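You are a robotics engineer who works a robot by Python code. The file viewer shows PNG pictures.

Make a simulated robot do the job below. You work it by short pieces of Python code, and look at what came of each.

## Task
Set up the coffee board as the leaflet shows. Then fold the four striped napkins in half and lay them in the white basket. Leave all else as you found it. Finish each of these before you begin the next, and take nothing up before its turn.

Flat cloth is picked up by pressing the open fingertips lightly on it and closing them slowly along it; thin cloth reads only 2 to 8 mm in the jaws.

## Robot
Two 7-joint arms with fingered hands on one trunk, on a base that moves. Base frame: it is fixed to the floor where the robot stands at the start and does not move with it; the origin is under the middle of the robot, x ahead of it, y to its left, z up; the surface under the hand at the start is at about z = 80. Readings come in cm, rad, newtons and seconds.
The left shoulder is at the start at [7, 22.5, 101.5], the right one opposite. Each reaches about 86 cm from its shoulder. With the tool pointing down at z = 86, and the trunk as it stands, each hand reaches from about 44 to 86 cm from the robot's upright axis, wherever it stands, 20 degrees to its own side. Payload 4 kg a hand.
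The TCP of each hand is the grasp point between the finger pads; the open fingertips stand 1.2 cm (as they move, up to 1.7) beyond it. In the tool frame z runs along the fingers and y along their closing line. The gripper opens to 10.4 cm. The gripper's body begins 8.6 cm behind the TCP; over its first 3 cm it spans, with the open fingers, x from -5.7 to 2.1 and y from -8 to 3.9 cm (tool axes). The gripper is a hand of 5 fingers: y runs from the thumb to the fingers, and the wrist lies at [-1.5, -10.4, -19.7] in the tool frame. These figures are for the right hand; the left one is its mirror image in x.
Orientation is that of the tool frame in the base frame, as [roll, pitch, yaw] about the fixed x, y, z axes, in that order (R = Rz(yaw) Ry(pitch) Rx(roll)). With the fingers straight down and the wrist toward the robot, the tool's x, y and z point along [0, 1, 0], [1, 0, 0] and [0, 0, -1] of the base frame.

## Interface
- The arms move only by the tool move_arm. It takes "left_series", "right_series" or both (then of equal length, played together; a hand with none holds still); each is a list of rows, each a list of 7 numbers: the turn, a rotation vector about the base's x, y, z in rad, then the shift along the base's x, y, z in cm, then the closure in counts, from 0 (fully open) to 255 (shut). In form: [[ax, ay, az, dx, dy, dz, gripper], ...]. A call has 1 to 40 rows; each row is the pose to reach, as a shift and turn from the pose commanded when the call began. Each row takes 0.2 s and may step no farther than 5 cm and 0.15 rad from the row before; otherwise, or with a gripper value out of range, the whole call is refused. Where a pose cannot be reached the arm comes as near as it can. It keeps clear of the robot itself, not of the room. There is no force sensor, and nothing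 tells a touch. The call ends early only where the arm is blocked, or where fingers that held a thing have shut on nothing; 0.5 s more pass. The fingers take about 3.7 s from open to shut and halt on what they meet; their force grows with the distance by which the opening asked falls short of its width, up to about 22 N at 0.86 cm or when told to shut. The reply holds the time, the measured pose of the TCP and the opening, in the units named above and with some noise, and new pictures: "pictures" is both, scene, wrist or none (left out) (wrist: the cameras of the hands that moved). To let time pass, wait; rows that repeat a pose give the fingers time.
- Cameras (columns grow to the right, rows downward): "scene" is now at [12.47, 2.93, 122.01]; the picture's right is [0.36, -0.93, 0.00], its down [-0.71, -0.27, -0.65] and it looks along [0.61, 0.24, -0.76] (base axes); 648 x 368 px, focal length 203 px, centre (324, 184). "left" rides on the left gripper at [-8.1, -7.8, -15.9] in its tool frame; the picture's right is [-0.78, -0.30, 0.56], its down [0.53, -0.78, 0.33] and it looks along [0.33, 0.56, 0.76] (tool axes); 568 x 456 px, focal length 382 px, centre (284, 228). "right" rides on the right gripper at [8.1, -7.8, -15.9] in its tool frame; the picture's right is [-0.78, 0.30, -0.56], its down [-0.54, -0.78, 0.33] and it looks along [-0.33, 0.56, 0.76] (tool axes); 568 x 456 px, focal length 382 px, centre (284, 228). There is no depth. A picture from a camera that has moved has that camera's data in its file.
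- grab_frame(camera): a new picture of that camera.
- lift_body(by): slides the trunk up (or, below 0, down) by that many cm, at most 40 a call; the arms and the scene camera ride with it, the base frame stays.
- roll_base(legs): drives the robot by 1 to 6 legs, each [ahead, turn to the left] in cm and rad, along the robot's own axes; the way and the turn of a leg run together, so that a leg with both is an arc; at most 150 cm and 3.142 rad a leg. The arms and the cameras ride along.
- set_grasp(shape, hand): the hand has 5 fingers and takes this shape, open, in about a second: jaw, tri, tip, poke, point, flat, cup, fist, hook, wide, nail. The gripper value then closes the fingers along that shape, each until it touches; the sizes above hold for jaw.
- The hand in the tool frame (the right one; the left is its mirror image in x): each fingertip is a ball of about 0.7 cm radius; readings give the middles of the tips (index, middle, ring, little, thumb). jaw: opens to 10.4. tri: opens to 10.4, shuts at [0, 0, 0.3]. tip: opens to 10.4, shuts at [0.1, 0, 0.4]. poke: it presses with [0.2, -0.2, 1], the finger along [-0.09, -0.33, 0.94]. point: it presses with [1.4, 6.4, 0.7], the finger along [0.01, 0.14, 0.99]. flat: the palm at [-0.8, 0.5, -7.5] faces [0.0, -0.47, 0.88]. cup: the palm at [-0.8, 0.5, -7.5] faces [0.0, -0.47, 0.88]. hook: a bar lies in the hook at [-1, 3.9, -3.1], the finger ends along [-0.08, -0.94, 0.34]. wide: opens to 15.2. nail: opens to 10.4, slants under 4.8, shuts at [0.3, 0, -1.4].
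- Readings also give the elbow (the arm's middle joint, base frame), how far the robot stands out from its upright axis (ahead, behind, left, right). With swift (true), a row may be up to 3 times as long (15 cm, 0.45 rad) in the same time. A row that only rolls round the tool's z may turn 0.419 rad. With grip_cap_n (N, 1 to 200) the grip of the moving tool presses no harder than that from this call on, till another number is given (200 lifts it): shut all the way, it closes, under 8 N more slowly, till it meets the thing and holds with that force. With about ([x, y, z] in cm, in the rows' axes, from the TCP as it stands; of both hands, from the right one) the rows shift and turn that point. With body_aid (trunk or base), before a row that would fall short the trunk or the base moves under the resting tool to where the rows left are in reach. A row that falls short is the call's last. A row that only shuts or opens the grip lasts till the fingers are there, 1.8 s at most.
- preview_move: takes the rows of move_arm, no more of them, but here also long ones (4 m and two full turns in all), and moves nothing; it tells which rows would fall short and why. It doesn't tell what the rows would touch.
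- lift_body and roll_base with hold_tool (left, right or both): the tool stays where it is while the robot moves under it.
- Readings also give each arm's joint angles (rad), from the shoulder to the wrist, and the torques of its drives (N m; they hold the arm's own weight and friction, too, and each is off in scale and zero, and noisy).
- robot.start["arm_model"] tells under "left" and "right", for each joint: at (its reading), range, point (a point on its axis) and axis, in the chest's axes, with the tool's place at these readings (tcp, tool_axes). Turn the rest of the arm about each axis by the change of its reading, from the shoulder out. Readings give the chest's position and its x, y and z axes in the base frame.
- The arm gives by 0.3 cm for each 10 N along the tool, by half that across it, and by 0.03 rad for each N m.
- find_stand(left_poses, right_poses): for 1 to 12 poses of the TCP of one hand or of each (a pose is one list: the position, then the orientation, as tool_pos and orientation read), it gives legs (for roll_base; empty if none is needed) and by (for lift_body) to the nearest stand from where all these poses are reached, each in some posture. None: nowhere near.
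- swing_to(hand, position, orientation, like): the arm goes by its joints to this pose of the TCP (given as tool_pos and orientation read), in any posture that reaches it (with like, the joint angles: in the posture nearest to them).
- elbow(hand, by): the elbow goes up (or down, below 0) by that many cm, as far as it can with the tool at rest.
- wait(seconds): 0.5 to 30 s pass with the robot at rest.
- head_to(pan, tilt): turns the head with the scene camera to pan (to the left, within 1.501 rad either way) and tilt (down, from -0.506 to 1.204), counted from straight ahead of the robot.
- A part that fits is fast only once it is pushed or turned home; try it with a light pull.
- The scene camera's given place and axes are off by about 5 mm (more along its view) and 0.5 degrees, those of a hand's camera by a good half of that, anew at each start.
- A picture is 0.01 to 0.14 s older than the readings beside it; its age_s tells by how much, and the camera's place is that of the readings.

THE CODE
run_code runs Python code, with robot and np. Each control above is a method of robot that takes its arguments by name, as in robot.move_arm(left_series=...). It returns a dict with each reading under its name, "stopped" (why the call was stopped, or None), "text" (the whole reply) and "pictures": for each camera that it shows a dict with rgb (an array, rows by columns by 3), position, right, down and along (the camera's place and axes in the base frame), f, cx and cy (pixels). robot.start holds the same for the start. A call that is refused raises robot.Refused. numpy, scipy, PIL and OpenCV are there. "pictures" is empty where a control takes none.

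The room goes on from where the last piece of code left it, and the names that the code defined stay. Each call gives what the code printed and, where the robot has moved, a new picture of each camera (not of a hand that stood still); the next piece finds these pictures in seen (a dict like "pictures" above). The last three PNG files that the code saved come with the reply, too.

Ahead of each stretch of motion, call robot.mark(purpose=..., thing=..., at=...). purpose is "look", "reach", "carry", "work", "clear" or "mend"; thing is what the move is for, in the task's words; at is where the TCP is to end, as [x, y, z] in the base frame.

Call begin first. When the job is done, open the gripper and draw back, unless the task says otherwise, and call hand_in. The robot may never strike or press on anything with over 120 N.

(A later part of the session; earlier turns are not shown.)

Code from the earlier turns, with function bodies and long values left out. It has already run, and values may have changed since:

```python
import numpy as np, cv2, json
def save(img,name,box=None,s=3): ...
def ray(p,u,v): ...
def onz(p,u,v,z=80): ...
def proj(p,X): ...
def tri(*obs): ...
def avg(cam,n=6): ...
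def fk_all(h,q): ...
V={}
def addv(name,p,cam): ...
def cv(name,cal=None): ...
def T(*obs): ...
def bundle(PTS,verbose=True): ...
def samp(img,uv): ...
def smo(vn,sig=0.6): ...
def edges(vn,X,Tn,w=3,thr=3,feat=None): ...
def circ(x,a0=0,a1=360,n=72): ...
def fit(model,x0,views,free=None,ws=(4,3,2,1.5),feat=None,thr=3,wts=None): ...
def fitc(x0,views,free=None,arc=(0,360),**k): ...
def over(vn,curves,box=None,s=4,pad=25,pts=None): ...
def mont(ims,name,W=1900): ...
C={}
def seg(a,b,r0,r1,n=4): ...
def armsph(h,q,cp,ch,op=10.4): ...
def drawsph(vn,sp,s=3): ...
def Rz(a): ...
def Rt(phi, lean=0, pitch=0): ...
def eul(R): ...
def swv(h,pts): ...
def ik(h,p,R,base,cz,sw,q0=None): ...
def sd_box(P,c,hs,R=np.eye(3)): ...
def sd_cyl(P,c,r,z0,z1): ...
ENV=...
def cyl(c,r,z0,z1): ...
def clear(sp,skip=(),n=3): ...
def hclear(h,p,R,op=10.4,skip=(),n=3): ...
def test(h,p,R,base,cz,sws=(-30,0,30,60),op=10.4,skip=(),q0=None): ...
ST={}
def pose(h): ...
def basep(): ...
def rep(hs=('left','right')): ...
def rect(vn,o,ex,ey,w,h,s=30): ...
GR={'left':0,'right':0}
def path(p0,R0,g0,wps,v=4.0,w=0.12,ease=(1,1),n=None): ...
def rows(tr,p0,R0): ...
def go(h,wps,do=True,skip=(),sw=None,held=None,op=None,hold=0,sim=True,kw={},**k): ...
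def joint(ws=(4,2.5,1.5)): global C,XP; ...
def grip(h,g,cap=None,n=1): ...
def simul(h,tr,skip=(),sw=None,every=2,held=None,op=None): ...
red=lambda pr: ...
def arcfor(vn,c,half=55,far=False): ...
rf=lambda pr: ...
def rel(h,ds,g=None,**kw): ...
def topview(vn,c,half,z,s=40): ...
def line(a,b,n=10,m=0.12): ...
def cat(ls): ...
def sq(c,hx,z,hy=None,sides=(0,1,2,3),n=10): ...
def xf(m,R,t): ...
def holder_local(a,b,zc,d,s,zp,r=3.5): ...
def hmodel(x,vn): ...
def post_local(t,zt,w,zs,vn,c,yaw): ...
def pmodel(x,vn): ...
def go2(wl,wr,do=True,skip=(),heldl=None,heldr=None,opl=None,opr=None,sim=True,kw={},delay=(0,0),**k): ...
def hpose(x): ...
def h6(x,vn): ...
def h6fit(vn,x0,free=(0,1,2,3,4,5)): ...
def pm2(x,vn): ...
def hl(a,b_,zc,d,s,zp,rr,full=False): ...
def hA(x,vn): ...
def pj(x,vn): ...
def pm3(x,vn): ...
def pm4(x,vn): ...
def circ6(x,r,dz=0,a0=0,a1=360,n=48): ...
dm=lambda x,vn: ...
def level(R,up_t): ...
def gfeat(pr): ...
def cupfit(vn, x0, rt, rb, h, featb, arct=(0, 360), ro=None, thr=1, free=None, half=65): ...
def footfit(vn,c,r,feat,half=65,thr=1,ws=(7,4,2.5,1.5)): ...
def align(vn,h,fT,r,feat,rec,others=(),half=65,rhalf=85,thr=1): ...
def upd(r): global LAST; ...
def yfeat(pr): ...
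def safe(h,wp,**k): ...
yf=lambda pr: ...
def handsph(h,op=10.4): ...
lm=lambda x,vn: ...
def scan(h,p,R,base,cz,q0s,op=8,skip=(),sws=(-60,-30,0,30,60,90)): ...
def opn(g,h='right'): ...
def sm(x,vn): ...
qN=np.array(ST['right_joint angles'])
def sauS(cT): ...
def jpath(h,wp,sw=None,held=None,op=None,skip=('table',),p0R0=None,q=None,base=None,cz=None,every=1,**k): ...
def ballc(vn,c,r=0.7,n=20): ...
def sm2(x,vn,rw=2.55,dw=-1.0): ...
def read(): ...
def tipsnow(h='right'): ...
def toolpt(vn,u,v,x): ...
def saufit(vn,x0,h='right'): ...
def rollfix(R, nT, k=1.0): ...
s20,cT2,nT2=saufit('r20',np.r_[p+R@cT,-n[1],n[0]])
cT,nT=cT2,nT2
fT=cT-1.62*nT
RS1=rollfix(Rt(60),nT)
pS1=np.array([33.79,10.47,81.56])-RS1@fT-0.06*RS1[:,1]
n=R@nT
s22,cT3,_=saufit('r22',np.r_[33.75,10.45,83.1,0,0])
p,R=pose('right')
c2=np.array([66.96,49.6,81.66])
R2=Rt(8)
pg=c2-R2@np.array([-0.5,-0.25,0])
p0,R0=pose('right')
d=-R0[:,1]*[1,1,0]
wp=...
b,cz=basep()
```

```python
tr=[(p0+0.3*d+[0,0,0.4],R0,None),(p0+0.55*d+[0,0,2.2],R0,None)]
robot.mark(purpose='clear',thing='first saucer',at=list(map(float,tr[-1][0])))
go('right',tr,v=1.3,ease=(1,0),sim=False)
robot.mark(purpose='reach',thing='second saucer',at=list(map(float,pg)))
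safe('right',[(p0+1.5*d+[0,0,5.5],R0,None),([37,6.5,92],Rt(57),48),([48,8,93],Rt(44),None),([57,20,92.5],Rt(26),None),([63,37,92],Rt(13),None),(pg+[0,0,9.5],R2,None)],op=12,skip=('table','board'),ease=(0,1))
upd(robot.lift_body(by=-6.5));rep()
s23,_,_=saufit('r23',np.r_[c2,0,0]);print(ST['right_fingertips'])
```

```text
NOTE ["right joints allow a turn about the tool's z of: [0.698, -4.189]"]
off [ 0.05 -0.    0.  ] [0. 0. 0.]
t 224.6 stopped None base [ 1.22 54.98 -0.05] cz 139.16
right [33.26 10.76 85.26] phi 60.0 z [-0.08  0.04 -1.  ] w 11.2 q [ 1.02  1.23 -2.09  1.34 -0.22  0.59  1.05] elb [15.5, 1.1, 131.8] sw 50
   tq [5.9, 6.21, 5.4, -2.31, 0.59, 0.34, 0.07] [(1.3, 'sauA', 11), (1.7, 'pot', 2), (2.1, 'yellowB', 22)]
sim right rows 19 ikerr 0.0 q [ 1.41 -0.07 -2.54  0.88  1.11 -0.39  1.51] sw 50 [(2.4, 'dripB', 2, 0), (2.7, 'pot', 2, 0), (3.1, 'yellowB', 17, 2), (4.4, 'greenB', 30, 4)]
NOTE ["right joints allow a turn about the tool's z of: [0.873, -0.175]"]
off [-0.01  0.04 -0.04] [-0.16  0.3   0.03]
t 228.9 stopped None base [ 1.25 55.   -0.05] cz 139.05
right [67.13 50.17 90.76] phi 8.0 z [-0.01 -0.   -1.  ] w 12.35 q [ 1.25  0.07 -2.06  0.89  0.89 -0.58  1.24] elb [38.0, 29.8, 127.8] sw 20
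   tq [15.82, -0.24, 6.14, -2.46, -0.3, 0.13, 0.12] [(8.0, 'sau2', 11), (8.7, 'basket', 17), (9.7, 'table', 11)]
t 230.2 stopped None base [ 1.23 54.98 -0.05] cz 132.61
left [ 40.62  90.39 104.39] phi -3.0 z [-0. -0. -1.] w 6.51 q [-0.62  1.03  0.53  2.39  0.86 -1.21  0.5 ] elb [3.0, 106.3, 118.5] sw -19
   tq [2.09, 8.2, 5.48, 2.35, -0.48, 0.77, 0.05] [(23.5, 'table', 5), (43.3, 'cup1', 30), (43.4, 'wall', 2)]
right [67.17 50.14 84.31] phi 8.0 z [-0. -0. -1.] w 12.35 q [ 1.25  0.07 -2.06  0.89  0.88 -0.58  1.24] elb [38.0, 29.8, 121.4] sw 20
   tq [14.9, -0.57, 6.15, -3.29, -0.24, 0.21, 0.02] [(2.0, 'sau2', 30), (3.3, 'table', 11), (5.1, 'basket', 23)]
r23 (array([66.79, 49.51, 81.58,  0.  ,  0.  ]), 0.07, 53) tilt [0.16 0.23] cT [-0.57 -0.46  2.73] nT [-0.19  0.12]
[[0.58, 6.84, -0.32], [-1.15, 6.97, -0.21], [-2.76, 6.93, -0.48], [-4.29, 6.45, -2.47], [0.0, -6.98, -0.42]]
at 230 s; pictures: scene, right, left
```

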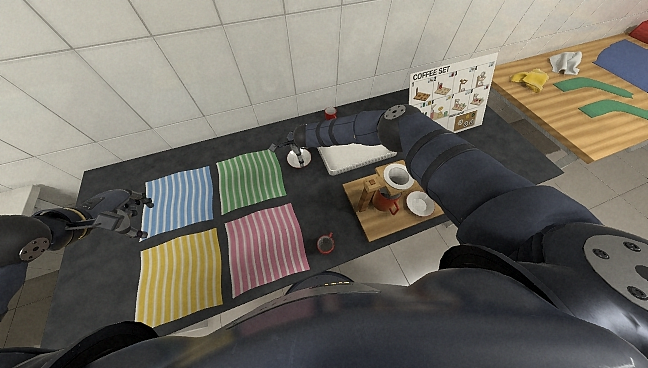

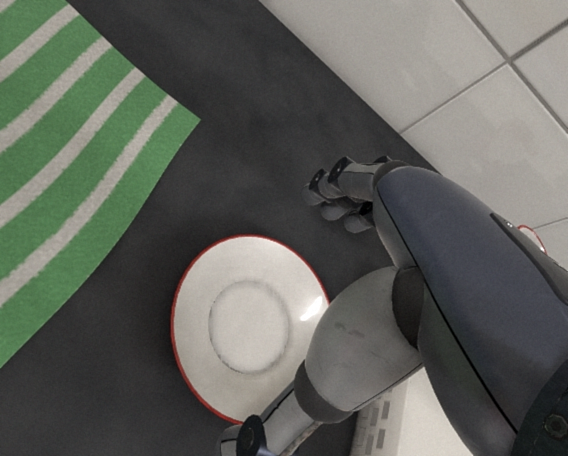

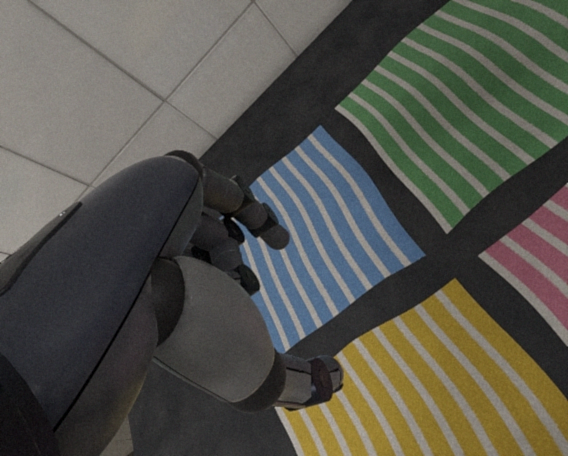

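```python
addv('l42',avg('left',4),'left')
c2=np.array([66.77,49.52,81.6]);pg=c2-R2@np.array([-0.5,-0.2,0]);pg[2]=81.26
safe('right',[(pg+[0,0,1.5],R2,None),(pg,R2,None)],v=1.2,sim=False)
grip('right',255,3)
s24,cT,nT=saufit('r24',np.r_[c2,0,0]);p,R=pose('right');print((tipsnow()-p)@R)
mont([over('r24',[sm2(s24,'r24')[0]],box=(170,150,420,456),s=4)],'m.png')
```

```text
NOTE ["right joints allow a turn about the tool's z of: [0.698, -0.175]"]
off [-0.05  0.04 -0.01] [-0.14 -0.23 -0.02]
t 231.5 stopped None base [ 1.24 54.98 -0.05] cz 132.61
right [66.85 50.08 81.25] phi 8.0 z [ 0. -0. -1.] w 12.35 q [ 1.18  0.04 -2.06  0.78  0.85 -0.53  1.23] elb [37.1, 31.1, 119.0] sw 19
   tq [15.24, -0.45, 5.54, -3.24, -0.27, 0.13, 0.1] [(0.3, 'table', 11), (0.6, 'sau2', 29), (4.4, 'basket', 21)]
NOTE ["right joints allow a turn about the tool's z of: [0.698, -0.175]"]
grip 255 w 9.91 [[0.58, 6.07, 0.26], [-1.04, 5.34, 0.42], [-2.68, 5.29, 0.0], [-4.17, 4.76, -1.42], [0.04, -5.71, 0.17]] [66.85, 50.09, 81.34] t 233.6 None
r24 (array([67.22, 49.53, 81.61,  0.  , -0.01]), 0.09, 51) tilt [ 0.16 -0.85] cT [-0.61  0.29 -0.27] nT [-0.21 -0.77]
[[ 0.59  5.99  0.25]
 [-1.14  5.34  0.45]
 [-2.75  5.32  0.06]
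 [-4.2   4.82 -1.34]
 [ 0.   -5.71  0.33]]
at 234 s; pictures: scene, right, m.png
```

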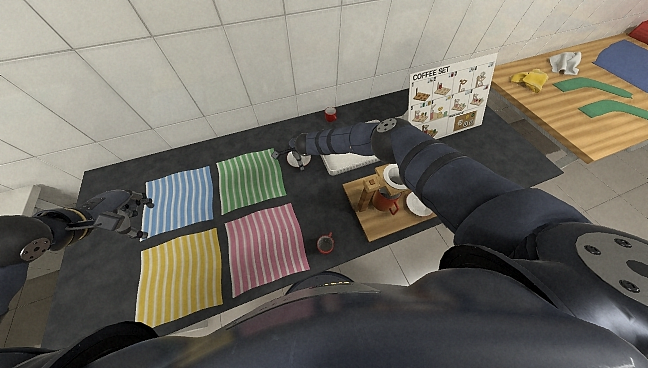

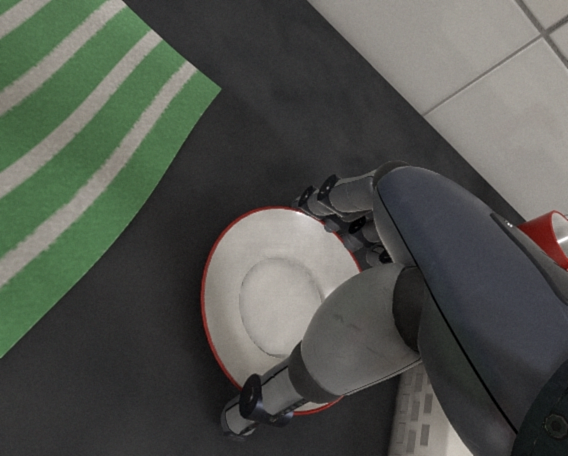

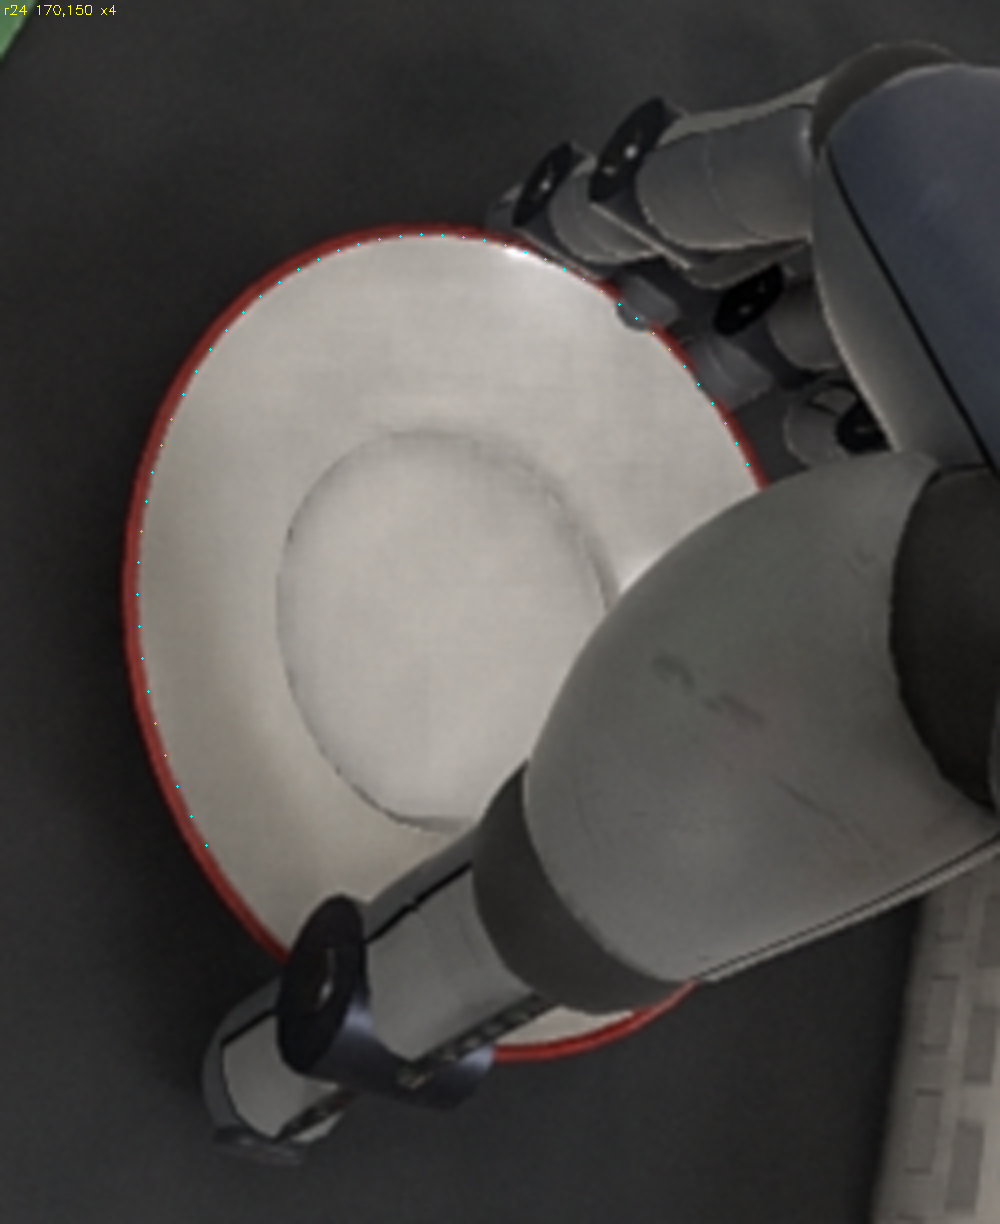

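```python
robot.mark(purpose='carry',thing='second saucer',at=[35.0,-1.0,83.0])
rel('right',[(0,0,0.2),(0,0,0.5),(0,0,0.85),(0,0,1.2)])
s25,cT,nT=saufit('r25',np.r_[s24[:3]+[0,0,1.1],0,0]);p,R=pose('right');print((tipsnow()-p)@R)
mont([over('r25',[sm2(s25,'r25')[0]],box=(170,150,420,456),s=4)],'m.png')
ENV.pop('sau2')
b,cz=basep()
for phi in [-30,-20,-10,20,40,60]:
    R=Rt(phi);pp=np.array([34.9,-1.47,83.4])-R@cT;print(phi,pp);scan('right',pp,R,b,cz,[qN,np.array([-0.2,1,-0.2,1.4,1.8,-1,-1.5]),np.array([1,1.2,-2,1.3,-0.2,0.6,1])],op=11.5,sws=(-20,10,40),skip=('sauA',))
```

```text
NOTE ["right joints allow a turn about the tool's z of: [0.873, -0.175]"]
t 234.8 stopped None base [ 1.26 54.98 -0.05] cz 132.61
right [66.87 50.03 82.41] phi 8.0 z [ 0. -0. -1.] w 9.78 q [ 1.2   0.06 -2.05  0.83  0.84 -0.56  1.25] elb [37.5, 30.3, 119.9] sw 18
   tq [16.07, -0.12, 6.66, -2.94, -0.15, 0.07, 0.11] [(-0.2, 'sau2', 11), (1.5, 'table', 11), (4.4, 'basket', 22)]
r25 (array([67.25, 49.47, 82.61,  0.01, -0.03]), 0.1, 52) tilt [ 0.82 -1.9 ] cT [-0.61  0.3  -0.2 ] nT [-0.72 -1.78]
[[ 0.65  5.98  0.13]
 [-1.08  5.33  0.33]
 [-2.69  5.31 -0.06]
 [-4.14  4.81 -1.46]
 [ 0.16 -5.7   0.29]]
-30 [34.95 -0.79 83.2 ]
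   sw-20 [-0.51  0.75  0.29  1.7   0.51 -0.76  0.51] (2.7, 'greenB', 2)
   sw10 [-0.6   1.13 -0.    1.7   0.38 -0.58  1.1 ] (2.7, 'greenB', 2)
   sw40 [ 0.17  1.47 -1.12  1.7   0.03 -0.49  1.88] (2.7, 'greenB', 2)
-20 [34.83 -0.79 83.2 ]
   sw-20 [-0.52  0.75  0.33  1.66  0.72 -0.71  0.17] (2.1, 'greenB', 2)
   sw10 [-0.64  1.12  0.06  1.66  0.58 -0.46  0.75] (2.1, 'greenB', 2)
   sw40 [-0.14  1.47 -0.8   1.66 -0.02 -0.34  1.76] (2.1, 'greenB', 2)
-10 [34.71 -0.82 83.2 ]
   sw-20 [-0.51  0.76  0.36  1.61  0.96 -0.71 -0.18] (1.7, 'greenB', 2)
   sw10 [-0.65  1.11  0.09  1.61  0.93 -0.39  0.26] (1.7, 'greenB', 2)
   sw40 [-0.3   1.47 -0.63  1.61 -0.04 -0.17  1.62] (1.7, 'greenB', 2)
20 [34.41 -1.   83.2 ]
   sw-20 [-0.41  0.82  0.35  1.4  -1.66  0.91  2.1 ] (1.5, 'greenB', 14)
   sw10 [-0.52  1.14  0.03  1.4  -1.22  0.57  2.04] (1.5, 'greenB', 14)
   sw40 [-0.05  1.45 -0.83  1.4  -0.29  0.33  1.45] (1.5, 'greenB', 14)
40 [34.28 -1.2  83.2 ]
   sw-20 [-0.27  0.88  0.26  1.23 -1.51  1.13  1.7 ] (0.8, 'greenB', 20)
   sw10 [-0.3   1.17 -0.15  1.23 -1.03  0.84  1.6 ] (0.8, 'greenB', 20)
   sw40 [ 0.39  1.41 -1.26  1.23 -0.34  0.64  1.24] (0.8, 'greenB', 20)
60 [34.22 -1.42 83.2 ]
   sw-20 [-0.07  0.93  0.1   1.05 -1.48  1.35  1.37] (2.1, 'greenB', 20)
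   sw10 [ 0.01  1.18 -0.44  1.05 -0.99  1.1   1.28] (2.1, 'greenB', 20)
   sw40 [ 0.7   1.33 -1.55  1.05 -0.41  0.92  1.04] (2.1, 'greenB', 20)
at 235 s; pictures: scene, right, m.png
```

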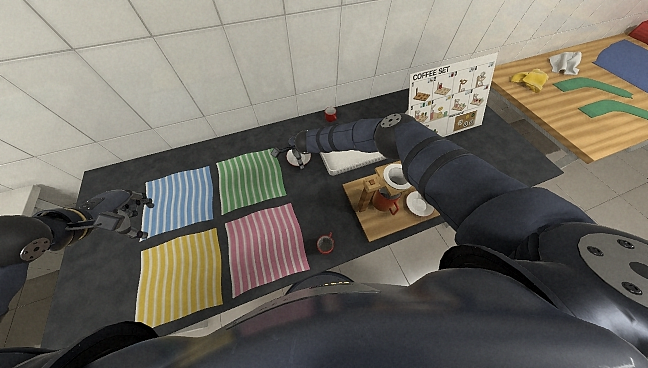

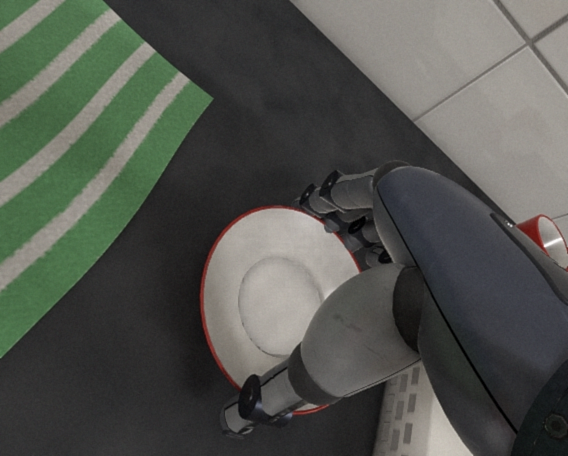

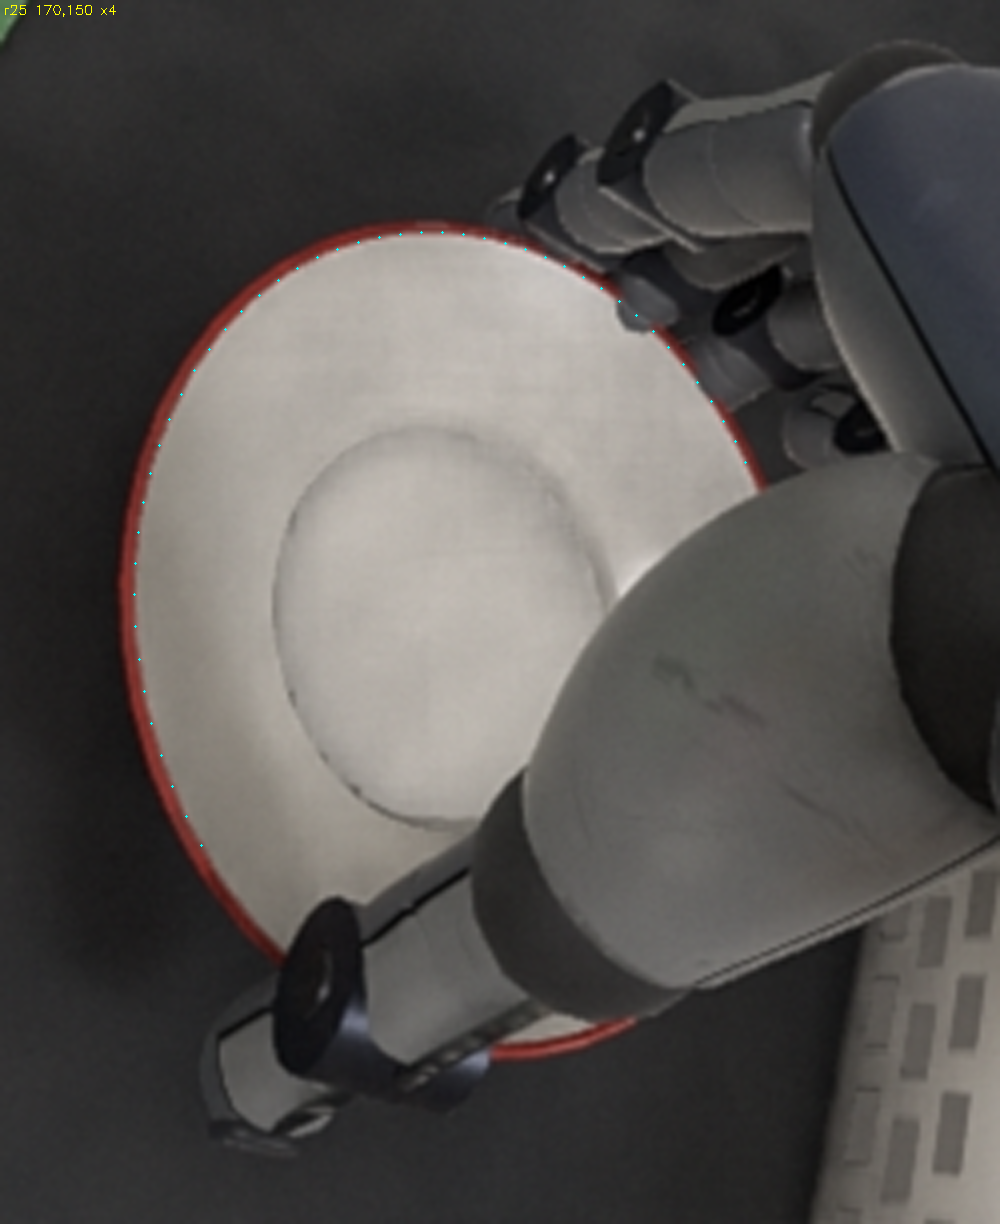

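```python
fT=cT-1.62*nT;hs=sauS(cT);p0,R0=pose('right')
RS2=Rt(-24);pS2=np.array([34.9,-1.47,81.75])-RS2@fT;print(pS2)
wp=[(p0+[-0.3,0,3.5],R0,None),([65,45,89],Rt(5),None),([60,32,90.5],Rt(-2),None),([56,17,92],Rt(-10),None),([48,4,93.5],Rt(-18),None),([38,-1,92],Rt(-23),None),(pS2+[-0.2,0,5.5],RS2,None),(pS2+[0,0,1.8],RS2,None)]
for sw in (0,20):
    jpath('right',wp,held=hs,op=10.6,v=2.8,w=0.08,every=3,sw=sw)
```

```text
[34.82 -0.79 83.17]
0 [66.8 50.  83.5] 8 [ 1.1   0.12 -1.74  0.88  0.68 -0.68  1.09] 0.0 [(3.4, 'basket', 75), (6.9, 'holder', 56)]
3 [65.2 45.7 88.8] 5 [ 1.17  0.33 -1.7   1.22  0.66 -0.84  1.16] 0.0 [(4.2, 'basket', 75), (9.4, 'holder', 55)]
6 [62.3 38.1 90. ] 1 [ 1.15  0.57 -1.65  1.45  0.6  -0.9   1.2 ] 0.0 [(4.4, 'basket', 81), (8.5, 'holder', 54)]
9 [59.5 30.4 90.7] -3 [ 1.08  0.78 -1.56  1.6   0.57 -0.9   1.18] 0.0 [(5.1, 'basket', 81), (7.0, 'holder', 45)]
12 [57.6 22.3 91.5] -7 [ 0.97  0.96 -1.42  1.65  0.6  -0.87  1.09] 0.0 [(5.6, 'holder', 44), (5.9, 'basket', 81)]
15 [55.  14.6 92.3] -11 [ 0.79  1.11 -1.2   1.67  0.66 -0.83  0.98] 0.0 [(5.1, 'yellowB', 30), (5.2, 'holder', 43)]
18 [51.   7.4 93.3] -16 [ 0.44  1.24 -0.8   1.7   0.72 -0.8   0.85] 0.0 [(3.8, 'greenB', 76), (3.9, 'yellowB', 30)]
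21 [45.   1.8 93.3] -20 [-0.21  1.26 -0.13  1.75  0.76 -0.76  0.75] 0.0 [(2.8, 'greenB', 81), (5.8, 'yellowB', 69)]
24 [37.5 -1.  91.8] -23 [-0.73  1.13  0.36  1.83  0.73 -0.72  0.67] 0.0 [(2.1, 'greenB', 5), (7.6, 'yellowB', 69)]
27 [34.7 -0.8 85.7] -24 [-0.68  1.01  0.24  1.75  0.6  -0.62  0.67] 0.0 [(2.6, 'greenB', 2), (2.8, 'board', 81)]
28 [34.8 -0.8 85. ] -24 [-0.66  1.01  0.2   1.73  0.59 -0.6   0.67] 0.0 [(2.1, 'board', 81), (2.2, 'sauA', 80)]
0 [66.8 50.  83.5] 8 [ 1.24  0.07 -2.07  0.88  0.85 -0.57  1.27] 0.0 [(3.4, 'basket', 75), (9.2, 'holder', 56)]
3 [65.2 45.7 88.8] 5 [ 1.37  0.27 -2.05  1.22  0.78 -0.7   1.38] 0.0 [(4.2, 'basket', 75), (11.7, 'holder', 54)]
6 [62.3 38.1 90. ] 1 [ 1.4   0.5  -2.05  1.45  0.68 -0.75  1.47] 0.0 [(4.4, 'basket', 81), (10.3, 'holder', 53)]
9 [59.5 30.4 90.7] -3 [ 1.4   0.72 -2.04  1.6   0.61 -0.76  1.47] 0.0 [(5.1, 'basket', 81), (7.0, 'holder', 45)]
12 [57.6 22.3 91.5] -7 [ 1.39  0.92 -2.    1.65  0.62 -0.72  1.39] 0.0 [(5.6, 'holder', 44), (5.9, 'basket', 81)]
15 [55.  14.6 92.3] -11 [ 1.36  1.11 -1.95  1.67  0.66 -0.67  1.29] 0.0 [(5.1, 'yellowB', 30), (5.2, 'holder', 43)]
18 [51.   7.4 93.3] -16 [ 1.29  1.3  -1.86  1.7   0.71 -0.62  1.17] 0.0 [(3.8, 'greenB', 76), (3.9, 'yellowB', 30)]
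21 [45.   1.8 93.3] -20 [ 0.64  1.49 -1.21  1.75  0.71 -0.58  1.08] 0.0 [(2.8, 'greenB', 81), (5.8, 'yellowB', 69)]
24 [37.5 -1.  91.8] -23 [ 1.89  1.71 -2.55  1.83  0.58 -0.5   1.15] 0.01 [(2.1, 'greenB', 5), (7.6, 'yellowB', 69)]
27 [34.7 -0.8 85.7] -24 [-0.79  1.27  0.1   1.75  0.42 -0.48  1.13] 0.0 [(2.6, 'greenB', 2), (2.8, 'board', 81)]
28 [34.8 -0.8 85. ] -24 [-0.73  1.26  0.03  1.73  0.4  -0.47  1.14] 0.0 [(2.1, 'board', 81), (2.2, 'sauA', 80)]
at 235 s; pictures: none, as the robot has not moved
```

```python
wp=[(p0+[-0.3,0,3.5],R0,None),([65,45,89],Rt(5),None),([60,32,90.5],Rt(-2),None),([56,17,92],Rt(-10),None),([48,4,93.8],Rt(-18),None),([37.5,-1,92.3],Rt(-23),None),(pS2+[-0.5,0,5.5],RS2,None),(pS2+[0,0,1.8],RS2,None)]
safe('right',wp,held=hs,op=10.6,v=2.8,w=0.08,skip=('table',),sim=False)
p,R=pose('right');print(ST['right_fingertips'])
n=R@nT
s26,cT2,nT2=saufit('r26',np.r_[p+R@cT,-n[1],n[0]])
mont([over('r26',[sm2(s26,'r26')[0]]+[circ(C[k],n=48)[0] for k in ['rS2','rG','rY']]+[circ6(s22,5.11)[0]],box=(0,0,568,456),s=3)],'m.png')
```

```text
NOTE ["right joints allow a turn about the tool's z of: [2.443, -0.175]"]
off [-0.05  0.05  0.02] [ 0.22 -0.2   0.12]
t 241.1 stopped None base [ 1.21 54.96 -0.05] cz 132.51
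right [34.77 -0.74 84.99] phi -23.9 z [ 0.  0. -1.] w 9.78 q [ 1.38  1.53 -2.37  1.73 -0.08 -0.4   1.98] elb [7.6, -0.9, 130.6] sw 46
   tq [3.81, 2.73, 6.01, -1.14, -0.27, -0.38, 0.18] [(2.4, 'board', 11), (2.6, 'greenB', 2), (4.0, 'table', 11)]
[[0.58, 6.07, 0.26], [-1.04, 5.34, 0.42], [-2.68, 5.29, 0.0], [-4.2, 4.85, -1.56], [0.1, -5.69, 0.34]]
r26 (array([34.84, -1.42, 85.13,  0.  , -0.04]), 0.12, 50) tilt [ 0.06 -2.21] cT [-0.59  0.34 -0.14] nT [-0.67 -1.91]
at 241 s; pictures: scene, right, m.png
```

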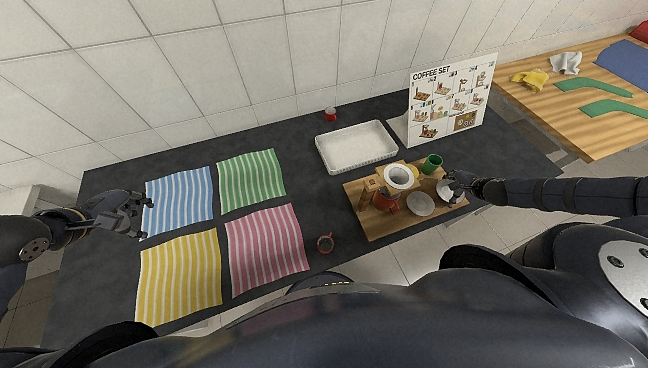

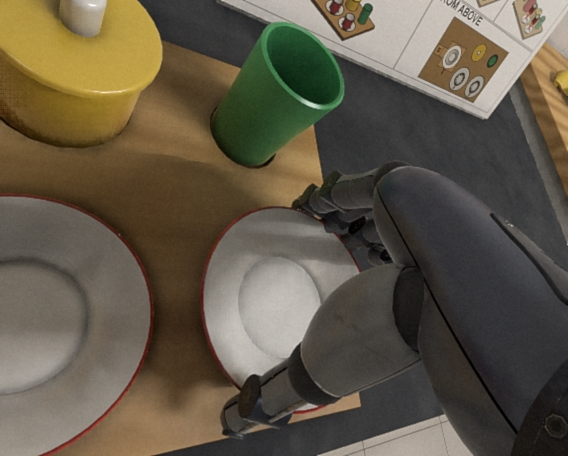

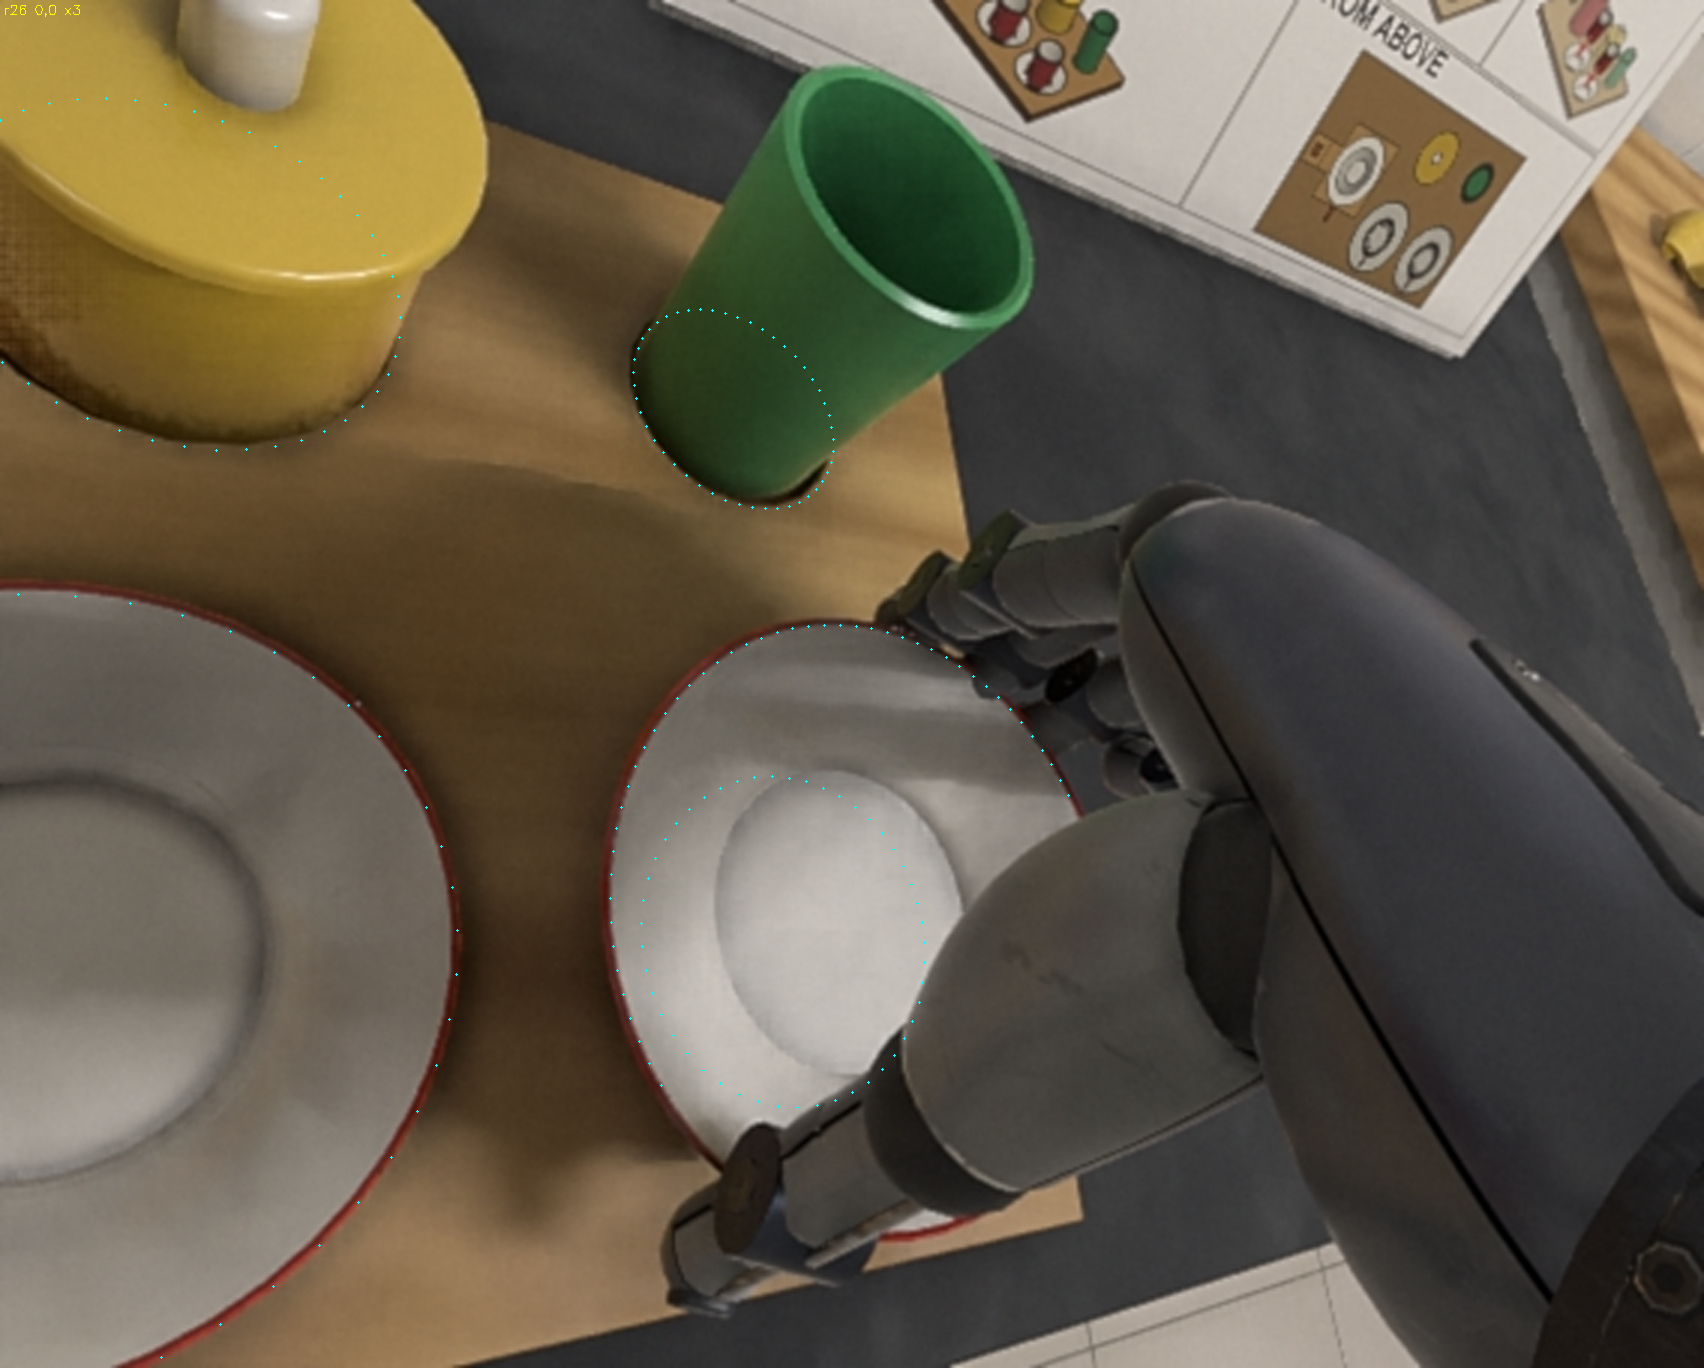

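```python
offs=[]
for k in ['rG','rY']:
    f=fit(lambda x,v:circ(x,*arcfor(v,C[k],70),40),C[k],['r26'],free=[0,1],ws=(4,2,1.5));print(k,f[0]-C[k],f[1:]);offs.append((f[0]-C[k])[:2])
f=fit(lambda x,v:circ6(x,5.11,0,180,360,60),s22,['r26'],free=[0,1],ws=(4,2,1.5));print(f[0]-s22,f[1:]);offs.append((f[0]-s22)[:2])
off=np.mean(offs,0);print(off)
cT,nT=cT2,nT2;fT=cT-1.62*nT
pS2=np.r_[C['rS2'][:2]+np.clip(off,-0.15,0.15),81.67]-RS2@fT;print(pS2)
go('right',[(pS2+[0,0,0.8],RS2,None),(pS2,RS2,None)],v=0.7,w=0.03,sim=False)
p,R=pose('right');n=R@nT;print(ST['right_fingertips'])
s27,_,_=saufit('r27',np.r_[p+R@cT,-n[1],n[0]])
```

```text
rG [0.07 0.08 0.   0.  ] (0.18, 42)
rY [0.09 0.04 0.   0.  ] (0.23, 29)
[0.08 0.1  0.   0.   0.  ] (0.1, 55)
[0.08 0.08]
[34.85 -0.71 83.15]
NOTE ["right joints allow a turn about the tool's z of: [2.443, -0.175]"]
off [ 0.05 -0.04  0.05] [-0.3   0.03 -0.28]
t 242.5 stopped None base [ 1.24 54.96 -0.05] cz 132.44
right [34.9  -0.75 83.2 ] phi -24.3 z [-0.   -0.01 -1.  ] w 9.78 q [ 1.19  1.48 -2.23  1.69 -0.16 -0.42  2.09] elb [9.1, -0.7, 129.6] sw 48
   tq [4.45, 4.69, 5.66, -1.97, -0.3, -0.31, 0.1] [(0.6, 'board', 11), (2.2, 'table', 11), (2.6, 'greenB', 2)]
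[[0.58, 6.07, 0.26], [-1.04, 5.34, 0.42], [-2.68, 5.29, 0.0], [-4.2, 4.85, -1.56], [0.1, -5.69, 0.34]]
r27 (array([34.94, -1.37, 83.41, -0.  , -0.03]), 0.08, 50) tilt [-0.27 -1.65] cT [-0.55  0.3  -0.21] nT [-0.72 -1.53]
at 242 s; pictures: scene, right
```

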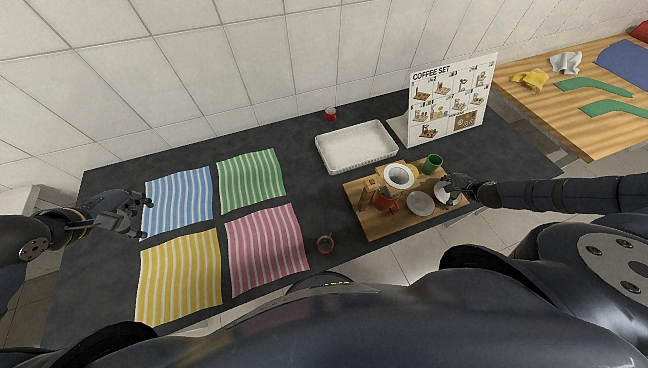

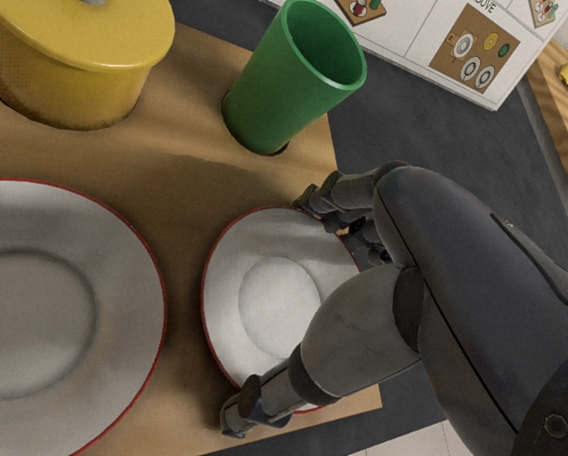

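```python
upd(robot.move_arm(right_series=[[0,0,0,0,0,-0.08,255]]))
robot.mark(purpose='clear',thing='second saucer',at=[34.9,-0.8,86.0])
grip('right',58)
s28,cT3,_=saufit('r28',np.r_[34.95,-1.4,83.05,0,0]);p,R=pose('right');print((tipsnow()-p)@R)
mont([over('r28',[sm2(s28,'r28')[0]],box=(170,150,420,456),s=4)],'m.png')
addv('s13',avg('scene',6),'scene')
```

```text
NOTE ["right joints allow a turn about the tool's z of: [2.443, -0.175]"]
NOTE ["right joints allow a turn about the tool's z of: [2.443, -0.175]"]
grip 58 w 11.57 [[0.58, 6.53, -0.11], [-1.11, 6.55, -0.02], [-2.84, 6.58, -0.27], [-4.26, 6.3, -2.34], [-0.03, -6.71, -0.22]] [34.9, -0.77, 83.07] t 244.9 None
r28 (array([35.02, -1.4 , 82.84, -0.01, -0.01]), 0.07, 53) tilt [-0.3  -0.45] cT [-0.53  0.36  0.24] nT [-0.2  -0.44]
[[ 0.7   6.49 -0.12]
 [-1.01  6.6  -0.01]
 [-2.75  6.62 -0.31]
 [-4.23  6.29 -2.4 ]
 [ 0.02 -6.7  -0.24]]
at 245 s; pictures: scene, right, m.png
```

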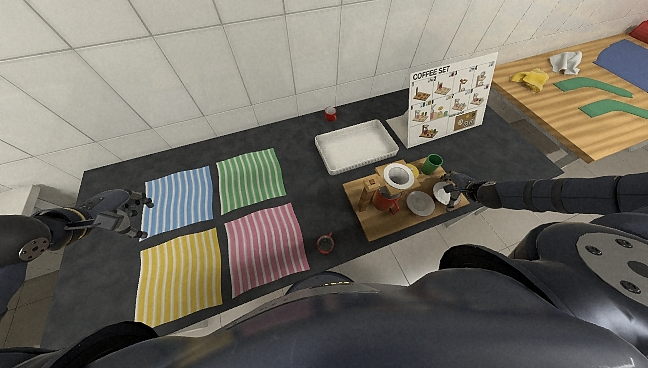

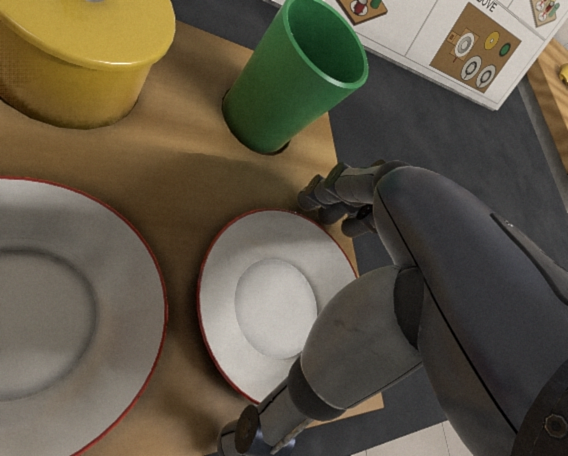

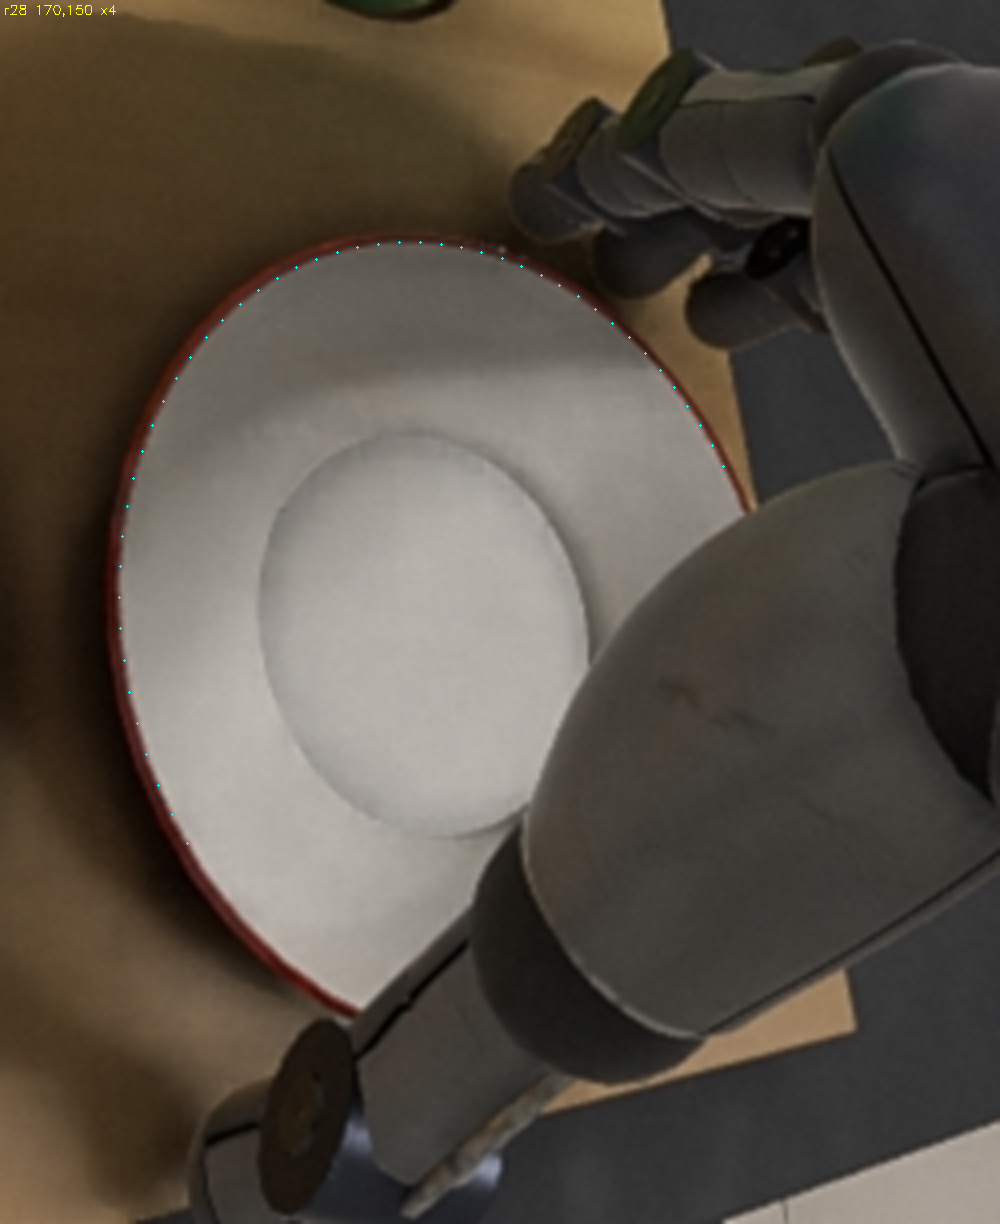

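```python
rep();print(GR,ST['time_s'])
ENV['sauB']=cyl([35.0,-1.4],5.3,81.7,83.05)
ims=[]
for vn in V:
    if not vn[0] in 'slr': continue
    c=cv(vn);X=np.array([28,48.7,83.]);uv=proj(c,X[None])[0];H,W=c['rgb'].shape[:2];dd=np.linalg.norm(X-c['position'])
    if (X-c['position'])@c['along']>0 and 10<uv[0]<W-10 and 10<uv[1]<H-10: print(vn,uv.round(),round(dd),round(c['f']/dd,1))
for vn in ['s12','s13']:
    ims.append(topview(vn,[28,48.7],9,85.1,s=40))
mont(ims,'m.png')
```

```text
t 244.9 stopped None base [ 1.23 54.97 -0.05] cz 132.44
left [ 40.59  90.36 104.38] phi -3.0 z [-0. -0. -1.] w 6.51 q [-0.62  1.03  0.54  2.39  0.86 -1.21  0.5 ] elb [3.1, 106.3, 118.3] sw -20
   tq [2.34, 8.73, 5.64, 2.79, -0.39, 0.68, 0.05] [(23.5, 'table', 5), (43.3, 'cup1', 30), (43.4, 'wall', 2)]
right [34.9  -0.77 83.07] phi -24.3 z [-0.   -0.01 -1.  ] w 11.57 q [ 1.19  1.47 -2.23  1.68 -0.17 -0.42  2.1 ] elb [9.2, -0.7, 129.5] sw 48
   tq [4.03, 5.14, 5.87, -1.16, -0.15, -0.35, 0.09] [(0.5, 'board', 11), (2.1, 'table', 11), (2.2, 'greenB', 2)]
{'left': 100.00000000000001, 'right': 58} 244.9
s0 [172. 192.] 62 3.3
sB [309. 203.] 61 3.3
s1 [200. 231.] 78 2.6
s3 [245. 281.] 77 2.6
s4 [245. 281.] 77 2.6
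s5 [245. 281.] 77 2.6
s6 [245. 281.] 77 2.6
s7 [237. 278.] 70 2.9
s8 [251. 284.] 83 2.4
s9 [251. 284.] 83 2.4
s10 [231. 275.] 66 3.1
s12 [324. 250.] 77 2.6
s13 [324. 246.] 71 2.9
at 245 s; pictures: m.png
```

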